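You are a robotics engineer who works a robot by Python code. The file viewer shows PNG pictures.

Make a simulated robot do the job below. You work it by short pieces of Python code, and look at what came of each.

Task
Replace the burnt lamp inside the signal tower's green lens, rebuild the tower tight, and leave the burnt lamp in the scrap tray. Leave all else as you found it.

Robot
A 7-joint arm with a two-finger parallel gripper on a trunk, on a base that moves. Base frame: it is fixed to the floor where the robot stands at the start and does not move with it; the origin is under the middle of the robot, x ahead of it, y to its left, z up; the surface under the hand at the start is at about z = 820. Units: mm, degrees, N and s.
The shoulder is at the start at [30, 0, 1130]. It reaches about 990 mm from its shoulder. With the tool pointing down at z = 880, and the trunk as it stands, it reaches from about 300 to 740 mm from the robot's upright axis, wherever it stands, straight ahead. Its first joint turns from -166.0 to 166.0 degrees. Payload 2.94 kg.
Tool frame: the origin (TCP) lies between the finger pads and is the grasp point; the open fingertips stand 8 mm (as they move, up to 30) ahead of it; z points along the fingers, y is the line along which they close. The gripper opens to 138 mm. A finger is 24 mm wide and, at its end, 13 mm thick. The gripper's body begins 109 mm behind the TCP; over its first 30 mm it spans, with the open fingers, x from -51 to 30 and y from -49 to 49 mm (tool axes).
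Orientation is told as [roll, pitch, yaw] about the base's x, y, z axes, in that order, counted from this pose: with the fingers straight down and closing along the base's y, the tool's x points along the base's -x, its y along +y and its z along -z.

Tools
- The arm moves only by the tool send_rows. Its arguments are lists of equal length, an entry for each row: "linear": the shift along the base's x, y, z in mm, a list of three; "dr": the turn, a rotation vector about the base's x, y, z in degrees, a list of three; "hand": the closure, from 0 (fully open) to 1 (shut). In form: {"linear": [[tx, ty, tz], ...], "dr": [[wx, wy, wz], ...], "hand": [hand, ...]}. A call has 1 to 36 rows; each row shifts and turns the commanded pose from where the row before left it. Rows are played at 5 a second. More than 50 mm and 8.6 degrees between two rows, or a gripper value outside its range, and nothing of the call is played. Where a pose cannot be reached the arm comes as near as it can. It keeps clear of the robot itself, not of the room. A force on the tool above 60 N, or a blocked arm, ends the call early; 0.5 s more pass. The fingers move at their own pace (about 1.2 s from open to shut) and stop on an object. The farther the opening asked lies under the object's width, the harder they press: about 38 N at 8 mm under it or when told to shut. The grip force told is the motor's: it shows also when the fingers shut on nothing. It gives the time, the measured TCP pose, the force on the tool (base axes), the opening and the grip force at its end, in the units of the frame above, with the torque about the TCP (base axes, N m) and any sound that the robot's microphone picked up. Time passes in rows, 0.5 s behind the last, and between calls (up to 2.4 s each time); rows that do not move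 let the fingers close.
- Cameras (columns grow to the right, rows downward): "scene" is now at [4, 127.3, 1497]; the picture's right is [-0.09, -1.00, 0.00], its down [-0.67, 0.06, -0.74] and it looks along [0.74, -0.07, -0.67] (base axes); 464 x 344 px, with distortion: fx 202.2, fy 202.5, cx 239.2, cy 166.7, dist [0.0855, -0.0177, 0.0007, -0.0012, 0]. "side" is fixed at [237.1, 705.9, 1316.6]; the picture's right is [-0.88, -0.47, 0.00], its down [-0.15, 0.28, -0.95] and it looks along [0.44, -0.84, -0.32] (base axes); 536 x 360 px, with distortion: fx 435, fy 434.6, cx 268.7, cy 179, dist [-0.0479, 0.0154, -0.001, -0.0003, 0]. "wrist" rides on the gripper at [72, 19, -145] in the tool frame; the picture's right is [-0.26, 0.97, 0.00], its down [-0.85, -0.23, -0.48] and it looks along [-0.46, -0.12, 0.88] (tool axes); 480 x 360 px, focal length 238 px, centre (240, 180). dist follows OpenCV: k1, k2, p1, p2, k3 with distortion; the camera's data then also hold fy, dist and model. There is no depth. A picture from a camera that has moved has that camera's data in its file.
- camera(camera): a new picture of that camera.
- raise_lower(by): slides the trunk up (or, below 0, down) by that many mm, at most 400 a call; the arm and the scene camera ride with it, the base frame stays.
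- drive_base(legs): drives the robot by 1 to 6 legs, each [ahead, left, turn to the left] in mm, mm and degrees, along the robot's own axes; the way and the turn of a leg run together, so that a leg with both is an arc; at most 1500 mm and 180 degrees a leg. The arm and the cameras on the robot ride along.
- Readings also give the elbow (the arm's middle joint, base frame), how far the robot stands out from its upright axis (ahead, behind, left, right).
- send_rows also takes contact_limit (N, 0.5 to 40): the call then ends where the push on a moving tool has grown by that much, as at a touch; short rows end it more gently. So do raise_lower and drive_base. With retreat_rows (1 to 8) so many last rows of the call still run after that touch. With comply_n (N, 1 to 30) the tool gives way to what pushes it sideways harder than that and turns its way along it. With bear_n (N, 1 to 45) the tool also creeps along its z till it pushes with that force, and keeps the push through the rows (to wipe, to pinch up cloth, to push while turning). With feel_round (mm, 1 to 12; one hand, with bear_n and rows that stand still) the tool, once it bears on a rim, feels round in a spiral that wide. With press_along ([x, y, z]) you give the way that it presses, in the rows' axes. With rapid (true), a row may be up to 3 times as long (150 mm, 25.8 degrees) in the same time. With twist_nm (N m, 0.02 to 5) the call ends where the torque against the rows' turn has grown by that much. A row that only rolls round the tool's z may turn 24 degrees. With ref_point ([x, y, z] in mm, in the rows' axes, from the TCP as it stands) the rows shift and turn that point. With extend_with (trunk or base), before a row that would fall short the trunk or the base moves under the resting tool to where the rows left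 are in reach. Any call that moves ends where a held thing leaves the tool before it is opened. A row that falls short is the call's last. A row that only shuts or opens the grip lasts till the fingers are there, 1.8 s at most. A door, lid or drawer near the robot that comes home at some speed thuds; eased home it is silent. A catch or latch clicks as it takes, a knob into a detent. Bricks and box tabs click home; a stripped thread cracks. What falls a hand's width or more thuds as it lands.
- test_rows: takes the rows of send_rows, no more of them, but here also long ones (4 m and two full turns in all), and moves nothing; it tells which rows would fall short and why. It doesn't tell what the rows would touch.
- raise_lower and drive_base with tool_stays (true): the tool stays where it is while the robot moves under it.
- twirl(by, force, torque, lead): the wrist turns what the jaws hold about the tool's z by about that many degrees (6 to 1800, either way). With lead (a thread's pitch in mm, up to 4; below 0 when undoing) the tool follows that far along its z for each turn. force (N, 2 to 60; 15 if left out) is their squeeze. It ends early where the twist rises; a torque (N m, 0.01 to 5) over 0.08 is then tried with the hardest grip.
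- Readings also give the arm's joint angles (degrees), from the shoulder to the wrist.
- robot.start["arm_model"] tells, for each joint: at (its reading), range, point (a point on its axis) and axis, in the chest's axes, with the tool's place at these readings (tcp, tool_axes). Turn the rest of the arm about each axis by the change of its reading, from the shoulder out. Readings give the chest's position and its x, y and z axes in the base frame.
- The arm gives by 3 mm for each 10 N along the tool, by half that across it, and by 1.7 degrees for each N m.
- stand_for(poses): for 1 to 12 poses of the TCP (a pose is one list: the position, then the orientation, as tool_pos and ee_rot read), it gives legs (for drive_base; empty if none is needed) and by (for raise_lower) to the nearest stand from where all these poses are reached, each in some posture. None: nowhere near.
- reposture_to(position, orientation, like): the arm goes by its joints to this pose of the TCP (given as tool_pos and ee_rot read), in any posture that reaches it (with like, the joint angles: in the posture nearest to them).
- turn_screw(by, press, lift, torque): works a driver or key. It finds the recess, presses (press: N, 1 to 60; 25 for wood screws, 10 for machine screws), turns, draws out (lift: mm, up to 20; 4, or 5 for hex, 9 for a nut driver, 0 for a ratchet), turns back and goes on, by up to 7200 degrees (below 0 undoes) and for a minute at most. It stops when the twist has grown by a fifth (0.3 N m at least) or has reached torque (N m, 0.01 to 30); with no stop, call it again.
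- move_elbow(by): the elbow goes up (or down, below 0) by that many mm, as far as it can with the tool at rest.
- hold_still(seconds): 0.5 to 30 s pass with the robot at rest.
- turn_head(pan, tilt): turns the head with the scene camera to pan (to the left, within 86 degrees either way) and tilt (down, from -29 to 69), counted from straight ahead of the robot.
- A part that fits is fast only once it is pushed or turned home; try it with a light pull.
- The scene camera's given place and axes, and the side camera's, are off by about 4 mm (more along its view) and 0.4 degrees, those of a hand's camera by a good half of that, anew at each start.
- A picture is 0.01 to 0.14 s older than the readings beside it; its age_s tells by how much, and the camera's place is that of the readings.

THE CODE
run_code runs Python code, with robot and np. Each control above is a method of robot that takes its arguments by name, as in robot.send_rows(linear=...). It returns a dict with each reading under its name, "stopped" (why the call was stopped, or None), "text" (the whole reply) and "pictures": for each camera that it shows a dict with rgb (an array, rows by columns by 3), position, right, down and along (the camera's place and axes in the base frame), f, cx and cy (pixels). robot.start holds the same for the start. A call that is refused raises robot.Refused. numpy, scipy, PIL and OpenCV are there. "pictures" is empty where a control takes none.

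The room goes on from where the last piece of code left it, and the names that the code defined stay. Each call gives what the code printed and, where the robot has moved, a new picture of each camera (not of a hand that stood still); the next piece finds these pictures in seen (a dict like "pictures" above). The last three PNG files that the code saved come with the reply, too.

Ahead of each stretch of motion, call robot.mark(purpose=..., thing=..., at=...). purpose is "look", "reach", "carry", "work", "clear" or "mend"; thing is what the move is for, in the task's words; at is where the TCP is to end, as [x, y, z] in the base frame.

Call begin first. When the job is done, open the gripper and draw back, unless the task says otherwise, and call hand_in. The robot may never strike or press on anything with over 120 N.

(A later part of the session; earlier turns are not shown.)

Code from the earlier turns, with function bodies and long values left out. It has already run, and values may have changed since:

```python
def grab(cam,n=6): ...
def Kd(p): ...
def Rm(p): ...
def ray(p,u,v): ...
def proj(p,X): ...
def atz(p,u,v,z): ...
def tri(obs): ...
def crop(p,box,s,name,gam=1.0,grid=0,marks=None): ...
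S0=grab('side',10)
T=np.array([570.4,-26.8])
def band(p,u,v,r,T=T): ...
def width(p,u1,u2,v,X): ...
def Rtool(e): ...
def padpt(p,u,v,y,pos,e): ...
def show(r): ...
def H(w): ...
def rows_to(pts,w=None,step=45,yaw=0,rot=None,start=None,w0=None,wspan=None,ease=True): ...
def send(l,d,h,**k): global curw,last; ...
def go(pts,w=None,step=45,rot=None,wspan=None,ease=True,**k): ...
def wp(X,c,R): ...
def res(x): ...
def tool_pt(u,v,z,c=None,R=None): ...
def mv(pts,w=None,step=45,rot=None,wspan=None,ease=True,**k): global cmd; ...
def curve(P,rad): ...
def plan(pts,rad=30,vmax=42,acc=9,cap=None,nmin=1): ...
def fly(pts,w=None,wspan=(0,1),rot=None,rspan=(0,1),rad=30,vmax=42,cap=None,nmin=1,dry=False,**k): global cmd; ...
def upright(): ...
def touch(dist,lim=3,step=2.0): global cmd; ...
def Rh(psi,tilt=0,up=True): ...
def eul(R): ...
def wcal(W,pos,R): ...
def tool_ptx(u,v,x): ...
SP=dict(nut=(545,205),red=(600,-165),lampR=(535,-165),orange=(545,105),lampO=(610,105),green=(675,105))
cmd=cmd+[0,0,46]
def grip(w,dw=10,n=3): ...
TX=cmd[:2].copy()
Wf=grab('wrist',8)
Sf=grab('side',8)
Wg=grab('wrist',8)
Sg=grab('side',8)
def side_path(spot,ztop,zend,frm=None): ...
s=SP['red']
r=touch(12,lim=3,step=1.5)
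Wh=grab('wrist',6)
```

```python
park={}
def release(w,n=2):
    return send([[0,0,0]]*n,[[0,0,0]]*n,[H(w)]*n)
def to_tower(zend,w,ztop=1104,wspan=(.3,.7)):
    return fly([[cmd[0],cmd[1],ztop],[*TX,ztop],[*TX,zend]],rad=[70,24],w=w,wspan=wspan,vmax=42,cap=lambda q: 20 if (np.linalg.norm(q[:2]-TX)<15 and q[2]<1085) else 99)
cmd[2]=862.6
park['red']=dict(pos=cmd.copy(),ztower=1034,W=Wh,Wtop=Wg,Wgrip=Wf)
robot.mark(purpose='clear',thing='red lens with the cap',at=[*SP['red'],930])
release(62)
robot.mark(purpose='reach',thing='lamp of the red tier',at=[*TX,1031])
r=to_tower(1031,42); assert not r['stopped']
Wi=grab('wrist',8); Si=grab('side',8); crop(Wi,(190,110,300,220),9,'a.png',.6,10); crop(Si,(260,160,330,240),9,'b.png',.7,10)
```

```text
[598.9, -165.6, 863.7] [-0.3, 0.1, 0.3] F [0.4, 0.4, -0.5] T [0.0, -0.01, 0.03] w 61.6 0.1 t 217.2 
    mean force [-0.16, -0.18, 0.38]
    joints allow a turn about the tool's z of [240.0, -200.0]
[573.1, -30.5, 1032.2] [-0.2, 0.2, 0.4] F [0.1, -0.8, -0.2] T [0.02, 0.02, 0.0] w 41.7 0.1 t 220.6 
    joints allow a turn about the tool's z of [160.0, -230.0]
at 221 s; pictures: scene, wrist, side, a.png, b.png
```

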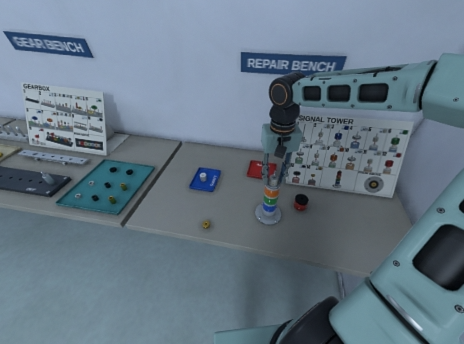

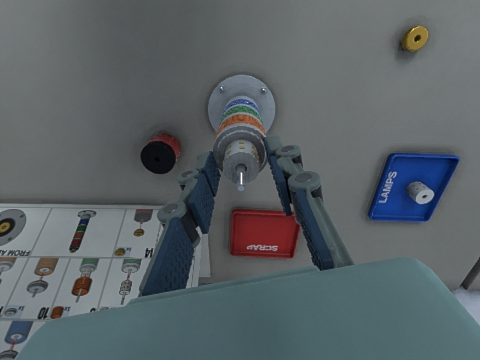

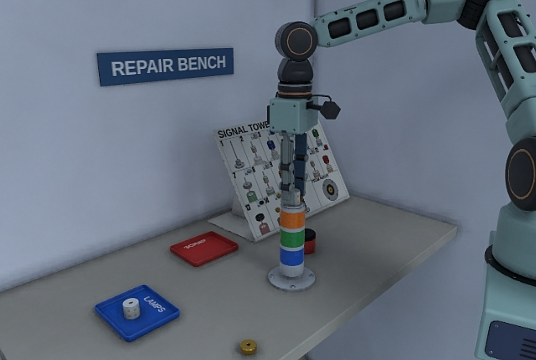

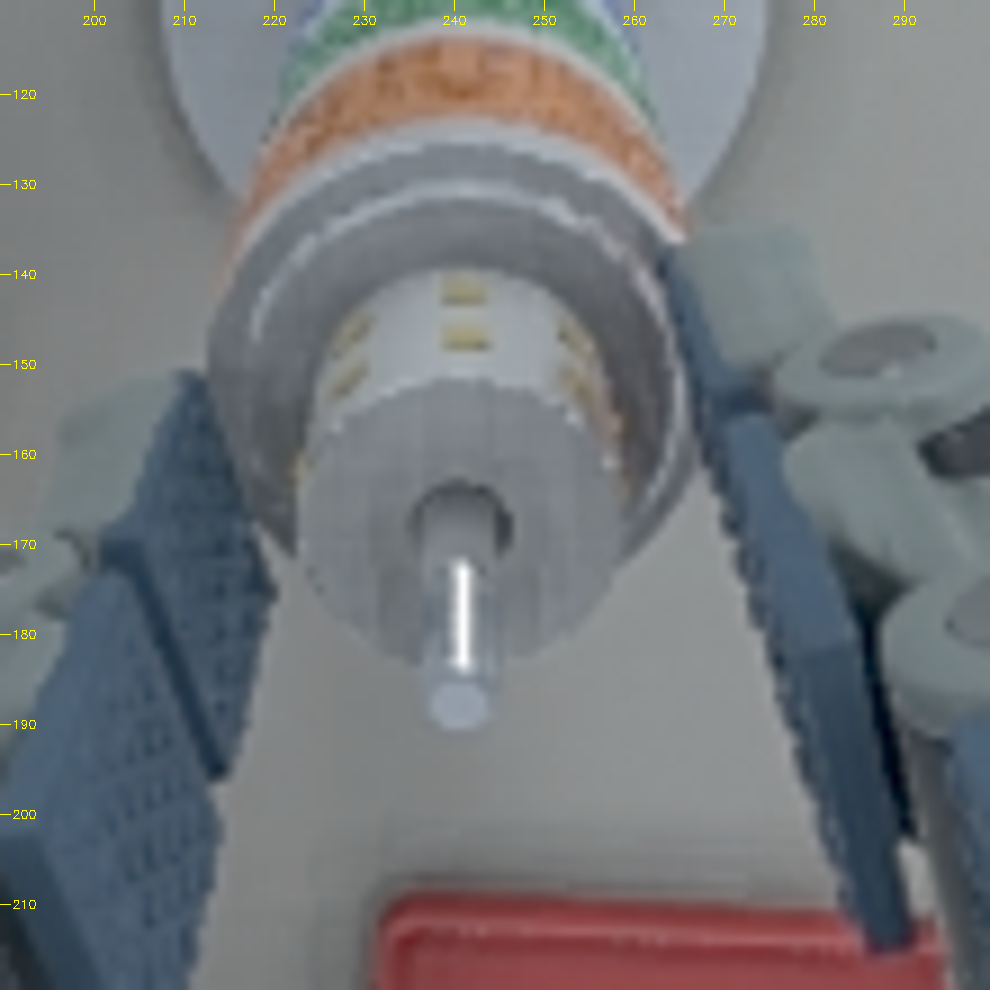

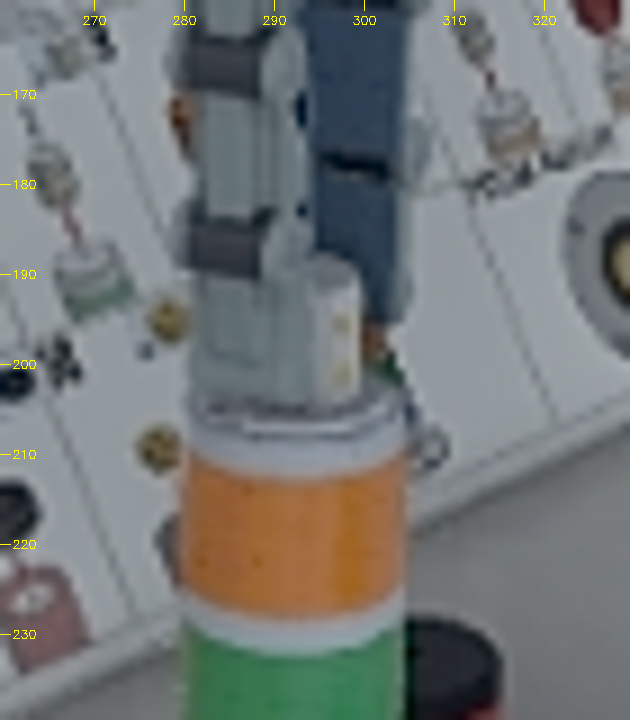

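```python
def onrod(q,v=14): return v if np.linalg.norm(q[:2]-TX)<3 else 99
def carry_off(spot,zclear,zend,vrod=14,vmax=32):
    zt=zclear+16
    return fly([[*TX,zt],[*spot,zt],[*spot,zend]],rad=[16,75],vmax=vmax,cap=lambda q:onrod(q,vrod))
r=grip(28,n=4)
Wj=grab('wrist',6); crop(Wj,(190,110,300,220),7,'a.png',.6,10)
assert 25<r['grip_width']<31 and abs(r['mean force'][1])<4
robot.mark(purpose='carry',thing='lamp of the red tier, to a free spot on the bench',at=[*SP['lampR'],855])
r=carry_off(SP['lampR'],1092,862); assert not r['stopped']
r=touch(12,lim=3,step=1.5)
Wk=grab('wrist',6); crop(Wk,(190,110,300,220),7,'b.png',.6,10); print(cmd)
```

```text
[573.2, -30.4, 1032.2] [-0.3, 0.2, 0.4] F [-0.2, -0.5, 0.4] T [-0.03, -0.03, 0.02] w 28.1 34.2 t 222.2 
    mean force [-0.11, 0.06, 0.31]
    joints allow a turn about the tool's z of [160.0, -230.0]
[533.4, -164.8, 861.6] [-0.3, 0.2, 0.4] F [-0.2, 1.0, 0.0] T [0.01, -0.01, -0.02] w 28.1 34.4 t 226.4 
    joints allow a turn about the tool's z of [250.0, -210.0]
[534.6, -164.3, 858.5] [-0.2, 0.2, 0.4] F [0.6, -0.3, 0.7] T [0.01, 0.0, -0.03] w 28.1 33.6 t 228.0 stopped in row 5: the force on the tool changed by as much as was asked; the commanded pose now lies on the row's line, as far along as the tool got
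    joints allow a turn about the tool's z of [250.0, -210.0]
    stopped in row 5 the force on the tool changed by as much as was asked; the commanded pose now lies on the row's line, as far along as the tool got
[ 535.  -165.   858.5]
at 228 s; pictures: scene, wrist, side, a.png, b.png
```

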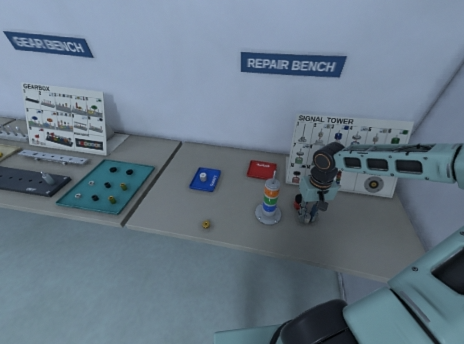

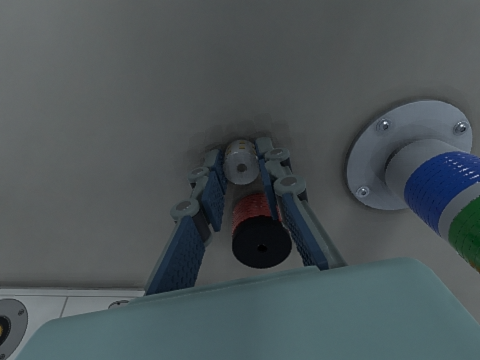

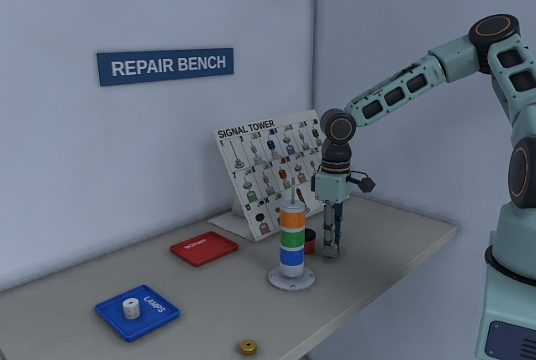

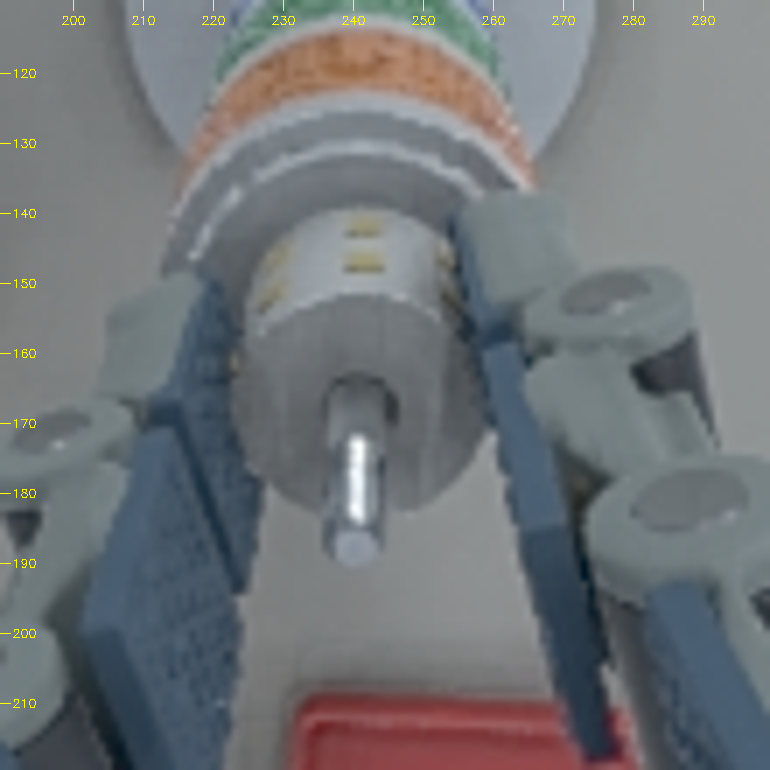

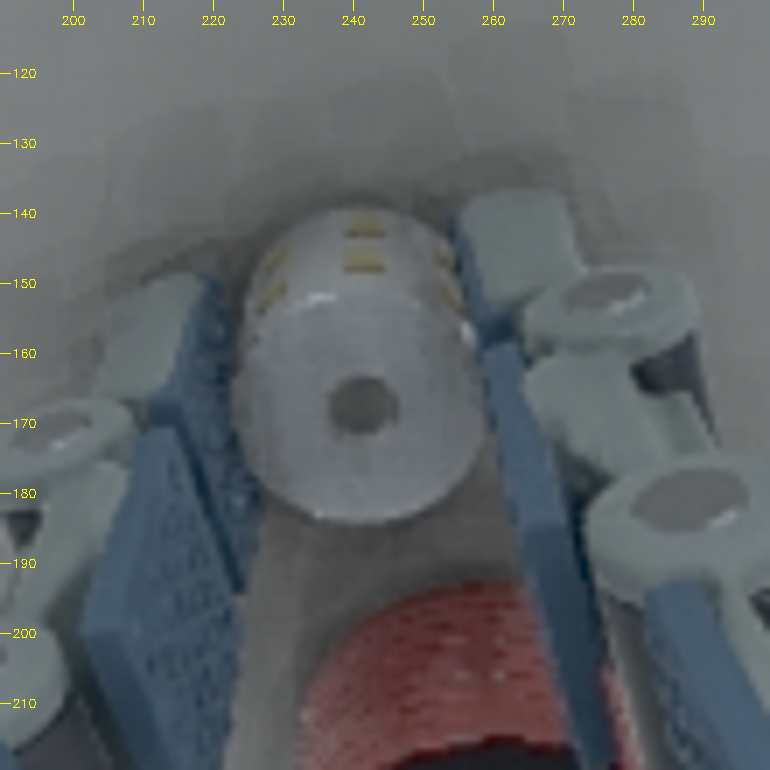

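```python
cmd[2]=857.
park['lampR']=dict(pos=cmd.copy(),ztower=1031,W=Wk,Wgrip=Wj)
robot.mark(purpose='clear',thing='lamp of the red tier',at=[*SP['lampR'],920])
release(40)
robot.mark(purpose='reach',thing='orange lens with its divider',at=[*TX,992])
r=to_tower(992,62); assert not r['stopped']
r=grip(50,dw=11,n=4)
Wl=grab('wrist',8); Sl=grab('side',8); crop(Wl,(180,110,310,240),8,'a.png',.6,10); crop(Sl,(260,170,330,260),9,'b.png',.7,10)
```

```text
[534.6, -164.3, 858.5] [-0.2, 0.2, 0.4] F [-0.8, -0.1, -0.2] T [-0.01, 0.0, -0.01] w 39.5 0.0 t 228.8 
    mean force [0.0, 0.28, -0.05]
    joints allow a turn about the tool's z of [250.0, -210.0]
[574.1, -29.3, 994.0] [-0.2, -0.1, 0.3] F [-0.1, -0.5, -0.4] T [0.02, 0.0, -0.01] w 61.7 0.0 t 232.6 
    joints allow a turn about the tool's z of [160.0, -230.0]
[574.0, -29.7, 994.3] [-0.2, -0.1, 0.3] F [0.1, -0.6, -0.4] T [-0.02, 0.02, 0.0] w 49.7 35.8 t 234.2 
    mean force [-0.03, -0.62, 0.26]
    joints allow a turn about the tool's z of [160.0, -230.0]
at 234 s; pictures: scene, wrist, side, a.png, b.png
```

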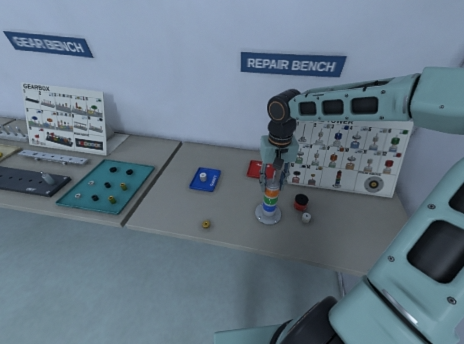

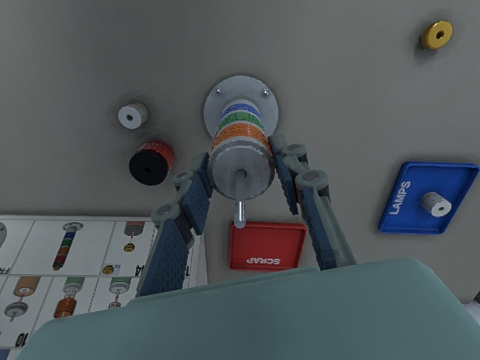

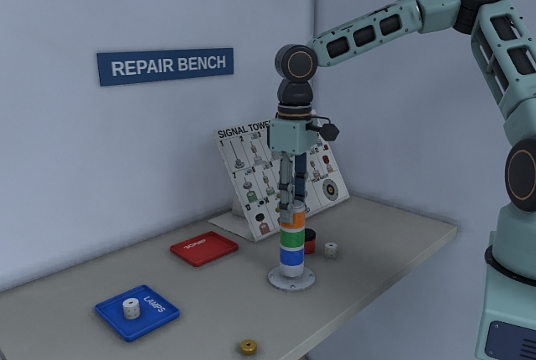

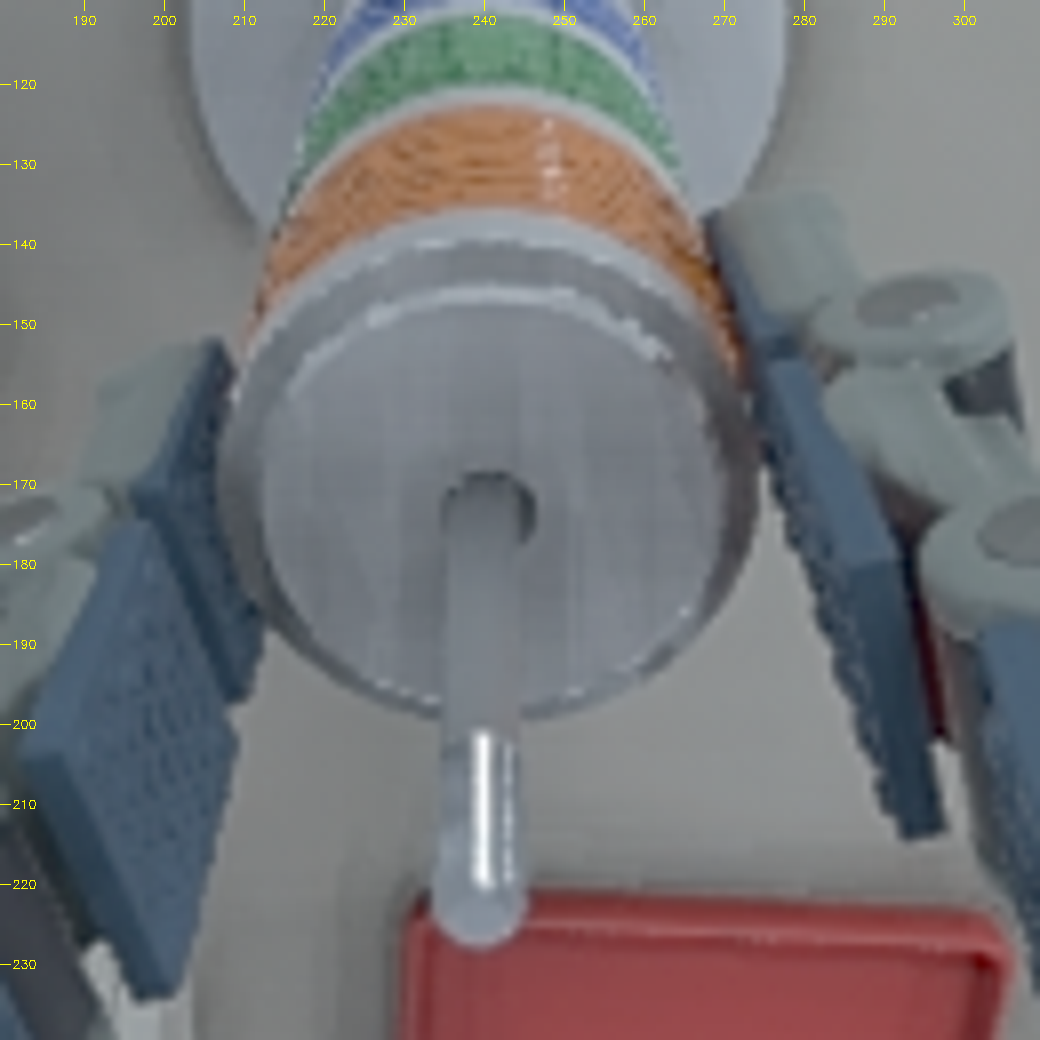

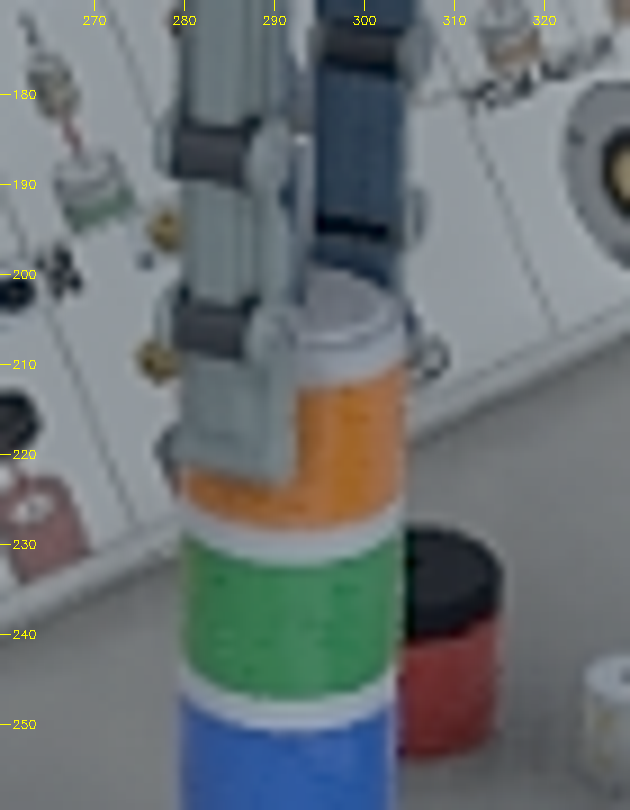

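```python
robot.mark(purpose='carry',thing='orange lens with its divider, to a free spot on the bench',at=[*SP['orange'],863])
r=carry_off(SP['orange'],1100,870); assert not r['stopped']
r=touch(13,lim=3,step=1.5)
Wm=grab('wrist',6); Sm=grab('side',8); crop(Wm,(180,110,310,240),6,'a.png',.6,10); crop(Sm,(240,170,340,340),6,'b.png',.7,10); print(cmd)
```

```text
[544.1, 106.3, 871.2] [-0.2, -0.2, 0.2] F [-0.6, -0.2, -0.5] T [-0.01, -0.02, 0.02] w 49.7 36.1 t 239.3 
    joints allow a turn about the tool's z of [210.0, -240.0]
[544.3, 106.3, 866.2] [-0.2, -0.2, 0.3] F [-0.1, 0.1, 0.1] T [0.0, 0.01, 0.01] w 49.7 36.5 t 241.2 stopped in row 7: the force on the tool changed by as much as was asked; the commanded pose now lies on the row's line, as far along as the tool got
    joints allow a turn about the tool's z of [210.0, -240.0]
    stopped in row 7 the force on the tool changed by as much as was asked; the commanded pose now lies on the row's line, as far along as the tool got
[545.  105.  866.2]
at 241 s; pictures: scene, wrist, side, a.png, b.png
```

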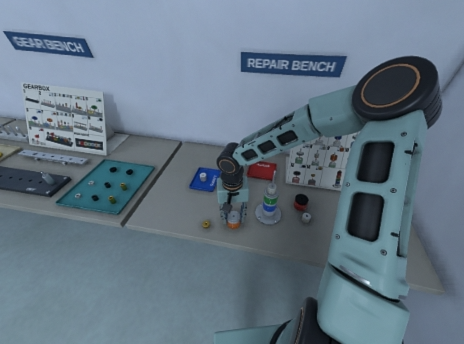

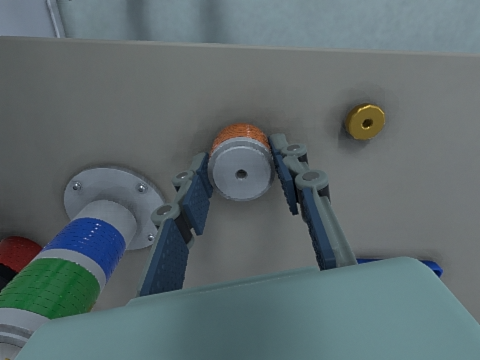

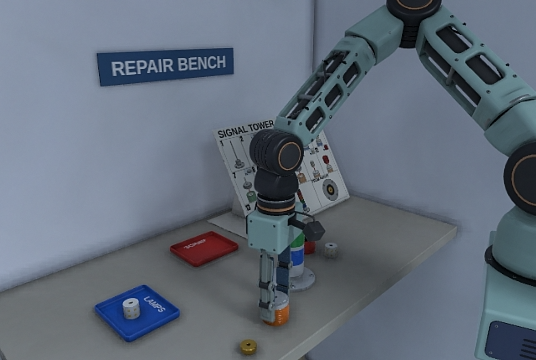

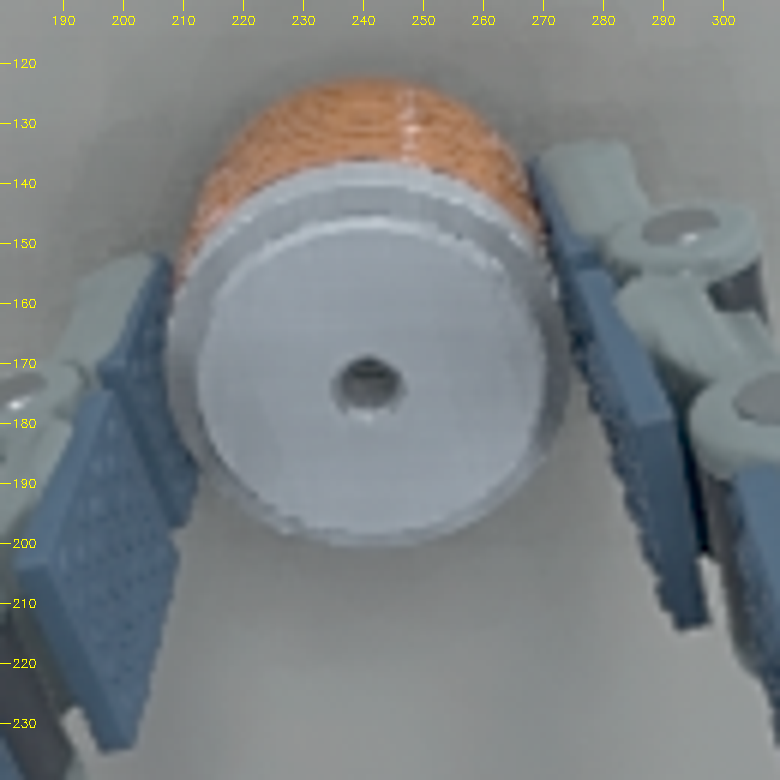

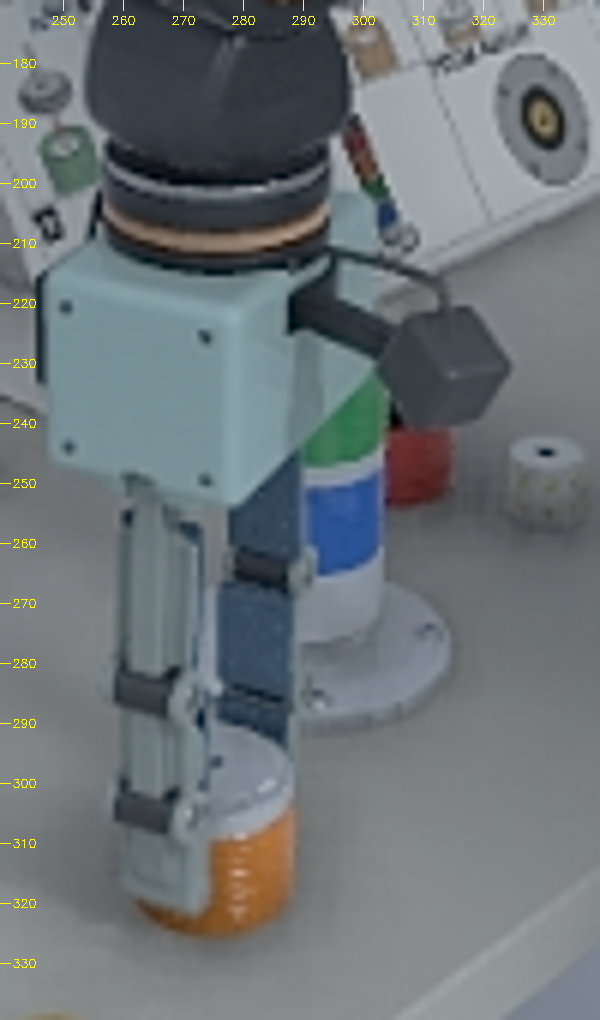

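```python
cmd[2]=864.6
park['orange']=dict(pos=cmd.copy(),ztower=993.8,W=Wm,Wgrip=Wl)
robot.mark(purpose='clear',thing='orange lens with its divider',at=[*SP['orange'],930])
release(62)
robot.mark(purpose='reach',thing='lamp of the orange tier',at=[*TX,990])
r=to_tower(990,42); assert not r['stopped']
r=grip(28,n=4)
Wn=grab('wrist',8); Sn=grab('side',8); crop(Wn,(190,110,300,240),8,'a.png',.6,10); crop(Sn,(260,170,330,260),9,'b.png',.7,10)
```

```text
[544.2, 106.3, 866.2] [-0.2, -0.2, 0.3] F [0.2, 0.8, 0.0] T [-0.02, 0.02, -0.02] w 61.4 0.1 t 241.9 
    mean force [-0.24, 0.05, 0.14]
    joints allow a turn about the tool's z of [210.0, -240.0]
[572.4, -28.5, 989.3] [-0.2, 0.2, 0.0] F [0.5, -0.3, 0.2] T [0.0, 0.01, 0.04] w 42.1 0.1 t 245.7 
    joints allow a turn about the tool's z of [160.0, -230.0]
[574.2, -28.7, 990.6] [-0.3, 0.2, 0.0] F [-0.5, -1.6, 0.1] T [-0.01, -0.01, -0.02] w 27.7 32.3 t 247.0 
    mean force [-0.07, -0.78, -0.03]
    joints allow a turn about the tool's z of [160.0, -230.0]
at 247 s; pictures: scene, wrist, side, a.png, b.png
```

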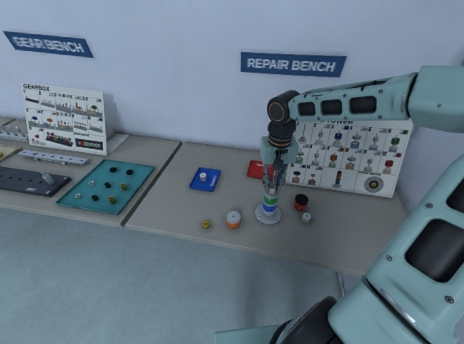

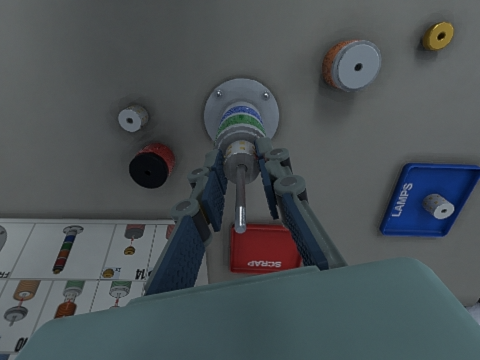

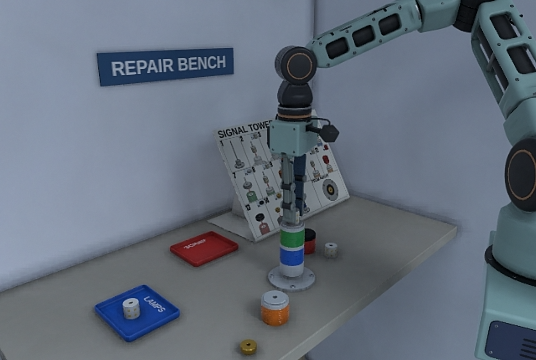

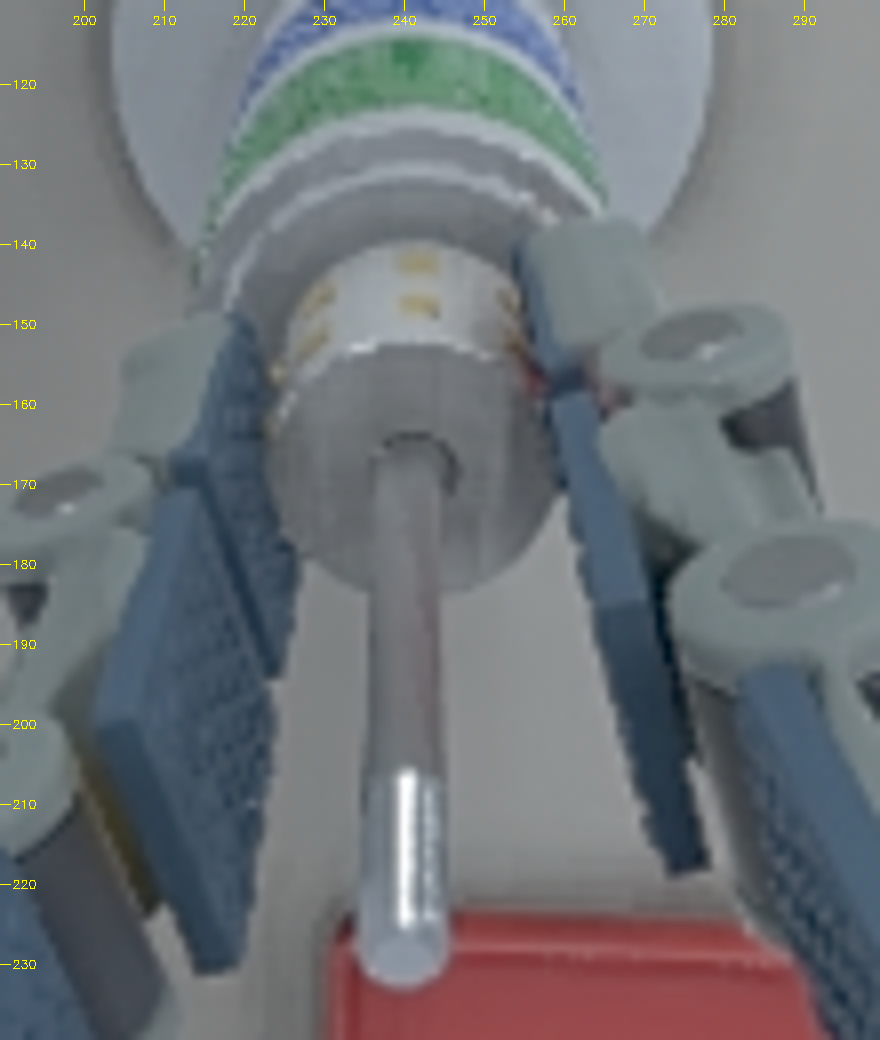

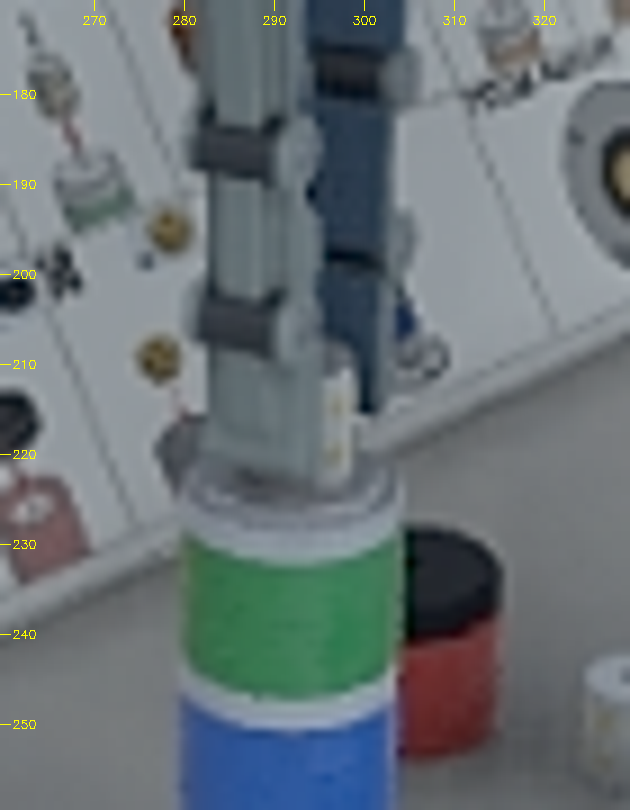

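```python
cmd[1]+=0.7   # the pictures and the force put the hand that far left of the rod
robot.mark(purpose='carry',thing='lamp of the orange tier, to a free spot on the bench',at=[*SP['lampO'],857])
zt=1108
r=fly([[*TX,1000],[*TX,zt],[*SP['lampO'],zt],[*SP['lampO'],863]],rad=[3,16,75],vmax=32,cap=lambda q:onrod(q,14)); assert not r['stopped']
r=touch(12,lim=3,step=1.5)
Wo=grab('wrist',6); crop(Wo,(190,110,300,220),7,'a.png',.6,10); print(cmd)
```

```text
[610.4, 104.3, 863.2] [-0.2, -0.2, 0.0] F [0.7, 0.2, -0.5] T [0.02, 0.01, 0.03] w 27.7 33.1 t 251.8 
    joints allow a turn about the tool's z of [210.0, -240.0]
[609.1, 105.6, 858.4] [-0.2, -0.2, 0.0] F [-0.2, -0.3, 0.8] T [0.03, 0.0, -0.03] w 27.7 32.5 t 253.5 stopped in row 6: the force on the tool changed by as much as was asked; the commanded pose now lies on the row's line, as far along as the tool got
    joints allow a turn about the tool's z of [210.0, -240.0]
    stopped in row 6 the force on the tool changed by as much as was asked; the commanded pose now lies on the row's line, as far along as the tool got
[610.  105.  858.4]
at 254 s; pictures: scene, wrist, side, a.png
```

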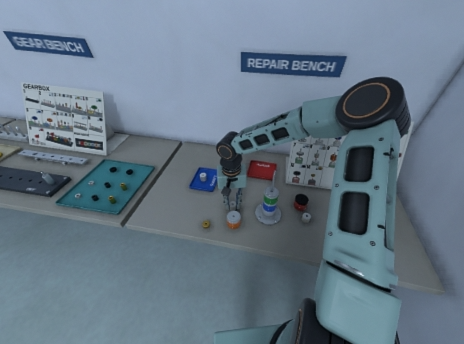

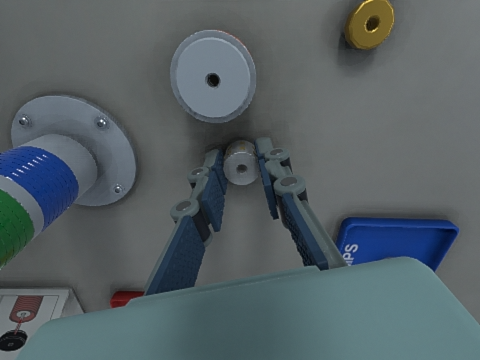

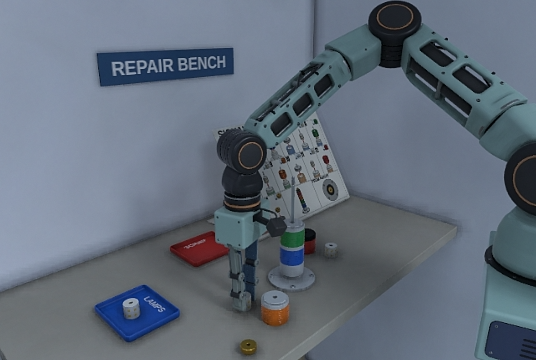

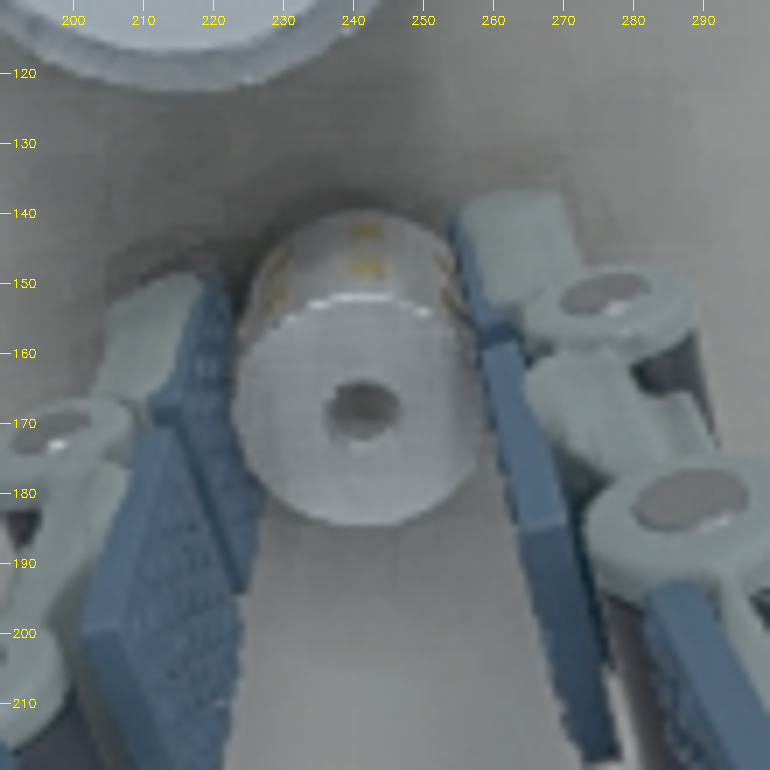

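```python
cmd[2]=857.3
park['lampO']=dict(pos=cmd.copy(),ztower=990,W=Wo,Wgrip=Wn)
robot.mark(purpose='clear',thing='lamp of the orange tier',at=[*SP['lampO'],920])
release(40)
robot.mark(purpose='reach',thing='green lens with its divider',at=[*TX,953])
r=to_tower(953,62); assert not r['stopped']
r=grip(50,dw=11,n=4)
Wp=grab('wrist',8); Sp=grab('side',8); crop(Wp,(180,110,310,290),6,'a.png',.6,10); crop(Sp,(250,140,340,270),8,'b.png',.7,10)
```

```text
[609.1, 105.6, 858.3] [-0.2, -0.2, 0.0] F [-0.4, 0.5, 0.6] T [-0.01, -0.06, -0.01] w 40.3 0.1 t 254.3 
    mean force [-0.04, 0.18, -0.14]
    joints allow a turn about the tool's z of [210.0, -240.0]
[572.6, -30.4, 953.5] [-0.2, -0.1, 0.2] F [0.4, 0.6, -0.2] T [-0.03, -0.02, 0.0] w 61.5 0.0 t 258.5 
    joints allow a turn about the tool's z of [230.0, -220.0]
[572.7, -30.3, 953.5] [-0.2, -0.1, 0.2] F [-0.2, 1.0, 0.1] T [0.01, 0.01, 0.0] w 49.7 37.7 t 260.1 
    mean force [-0.06, 0.5, 0.09]
    joints allow a turn about the tool's z of [230.0, -220.0]
at 260 s; pictures: scene, wrist, side, a.png, b.png
```

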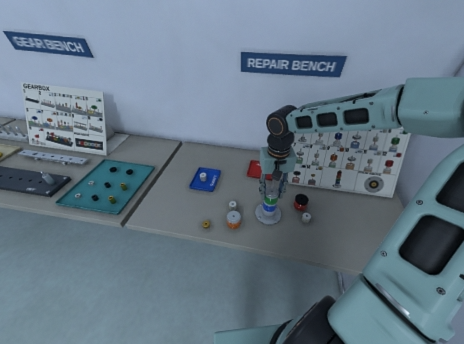

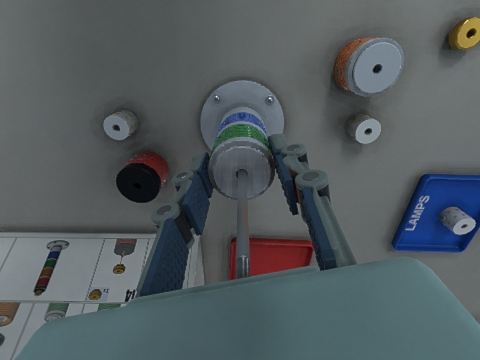

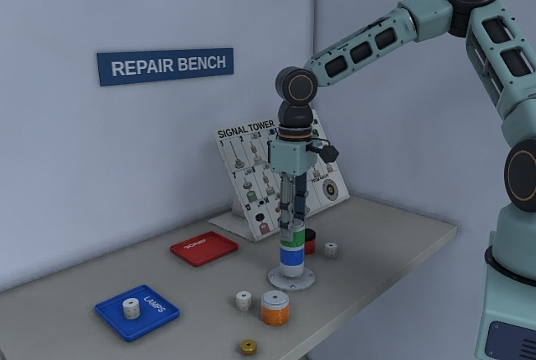

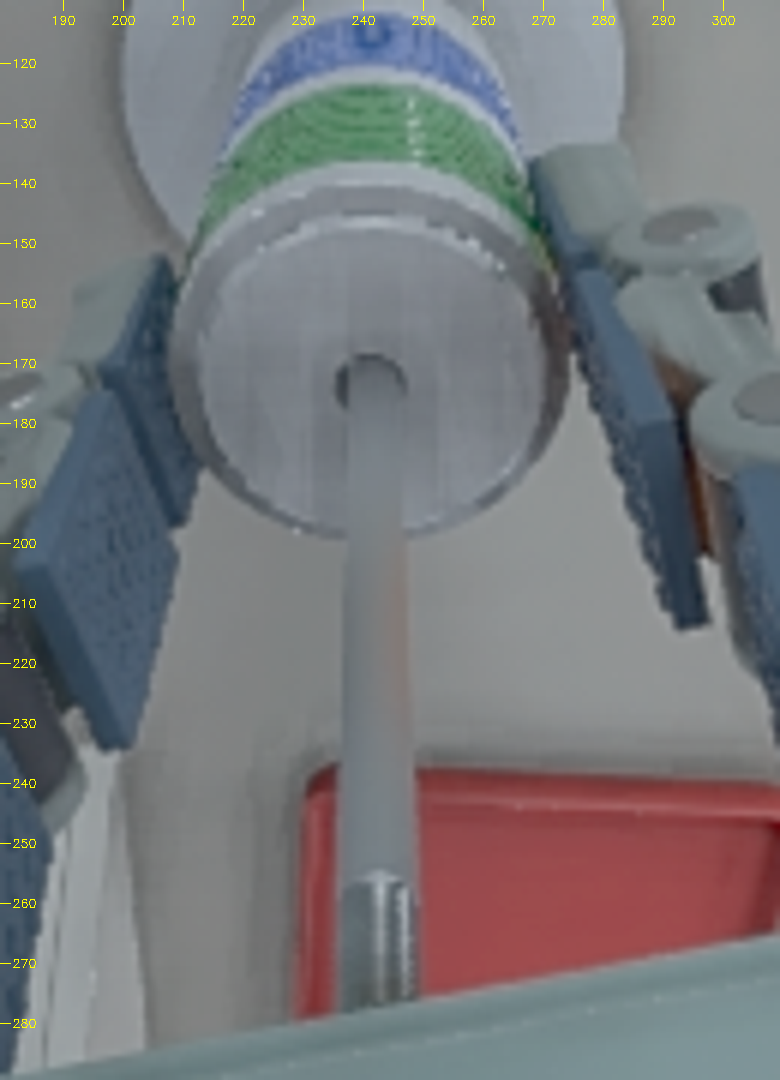

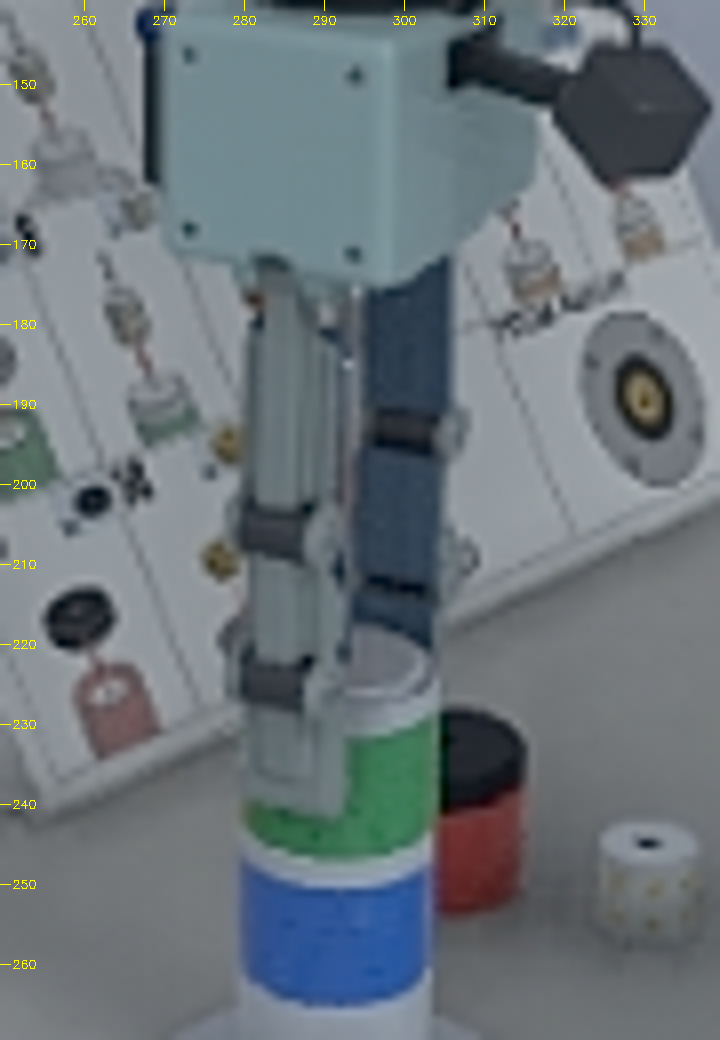

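```python
robot.mark(purpose='carry',thing='green lens with its divider, to a free spot on the bench',at=[*SP['green'],864])
r=carry_off(SP['green'],1101,871,vrod=16); assert not r['stopped']
r=touch(13,lim=3,step=1.5)
Wq=grab('wrist',6); Sq=grab('side',8); crop(Wq,(180,110,310,240),6,'a.png',.6,10); crop(Sq,(260,160,330,280),8,'b.png',.7,10); print(cmd)
```

```text
[674.3, 105.5, 871.8] [-0.2, -0.1, 0.2] F [0.1, 0.5, -0.9] T [0.02, 0.0, 0.01] w 49.7 37.5 t 265.5 
    joints allow a turn about the tool's z of [200.0, -230.0]
[674.5, 105.7, 866.8] [-0.2, -0.1, 0.2] F [-0.5, -0.5, 0.8] T [-0.02, -0.03, 0.02] w 49.7 37.9 t 267.3 stopped in row 6: the force on the tool changed by as much as was asked; the commanded pose now lies on the row's line, as far along as the tool got
    joints allow a turn about the tool's z of [200.0, -230.0]
    stopped in row 6 the force on the tool changed by as much as was asked; the commanded pose now lies on the row's line, as far along as the tool got
[675.  105.  866.8]
at 267 s; pictures: scene, wrist, side, a.png, b.png
```

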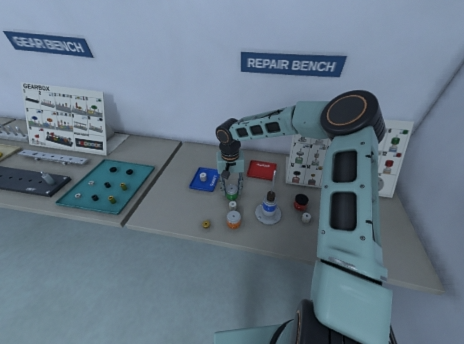

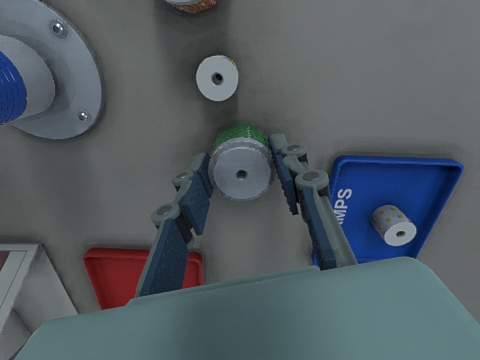

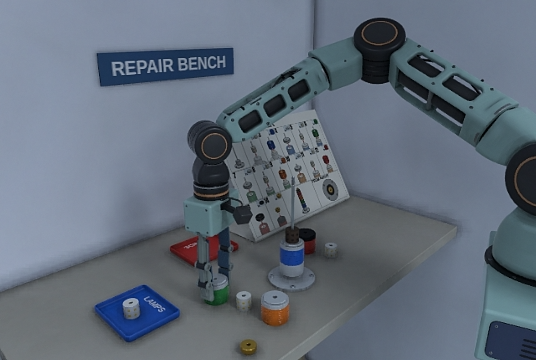

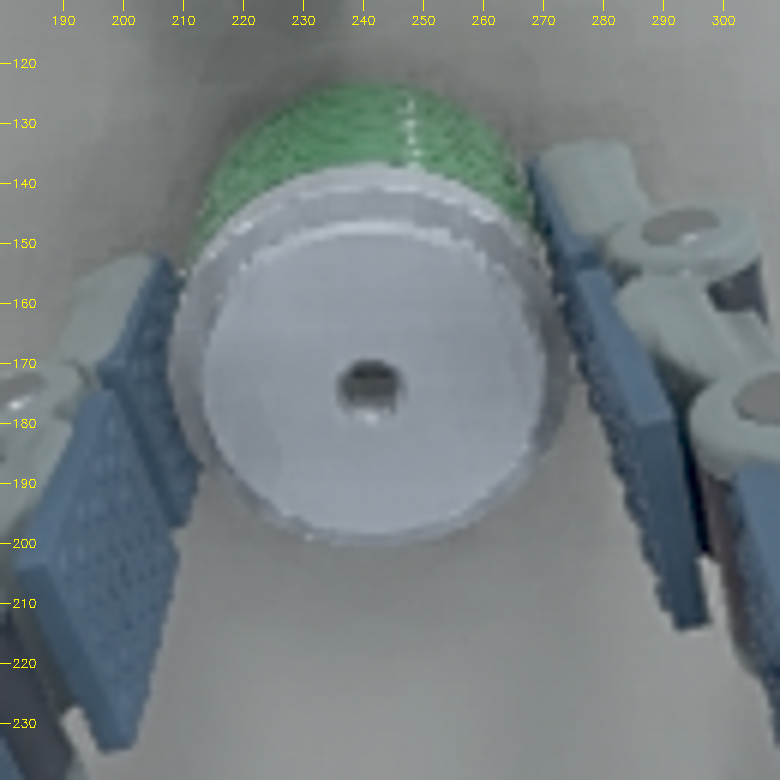

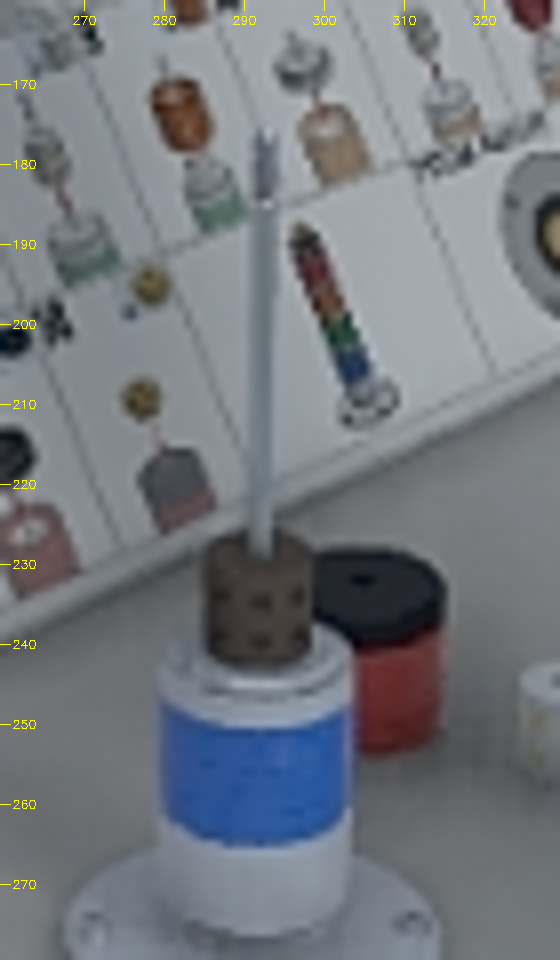

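```python
cmd[2]=865.6
park['green']=dict(pos=cmd.copy(),ztower=953.4,W=Wq,Wgrip=Wp)
print('spare',tri([(wcal(Wq,[675,105,865.6],Rtool([-.2,-.1,.2])),401,234.5),(S0,130.3,302.3)]))
robot.mark(purpose='clear',thing='green lens with its divider',at=[*SP['green'],930])
release(62)
robot.mark(purpose='reach',thing='burnt lamp',at=[*TX,950])
r=to_tower(950,42); assert not r['stopped']
r=grip(28,n=4)
Wr=grab('wrist',8); Sr=grab('side',8); crop(Wr,(180,110,310,290),6,'a.png',.6,10); crop(Sr,(250,140,340,270),8,'b.png',.7,10)
```

```text
spare (array([777.32402369, 225.15104918, 847.21752145]), [np.float64(0.7742109598562524), np.float64(0.7742109598561172)])
[674.4, 105.7, 866.8] [-0.2, -0.1, 0.2] F [-0.4, 0.2, 0.6] T [0.03, 0.01, 0.02] w 61.6 0.1 t 268.0 
    mean force [-0.07, 0.09, 0.16]
    joints allow a turn about the tool's z of [200.0, -230.0]
[572.6, -30.9, 950.1] [0.0, 0.1, 0.1] F [-0.5, -0.4, 0.1] T [-0.03, 0.01, -0.03] w 41.6 0.1 t 272.4 
    joints allow a turn about the tool's z of [230.0, -220.0]
[572.5, -30.7, 950.1] [0.0, 0.1, 0.1] F [0.2, -0.9, -0.8] T [-0.05, 0.02, 0.03] w 28.1 33.9 t 274.0 
    mean force [0.06, -0.02, -0.13]
    joints allow a turn about the tool's z of [230.0, -220.0]
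at 274 s; pictures: scene, wrist, side, a.png, b.png
```

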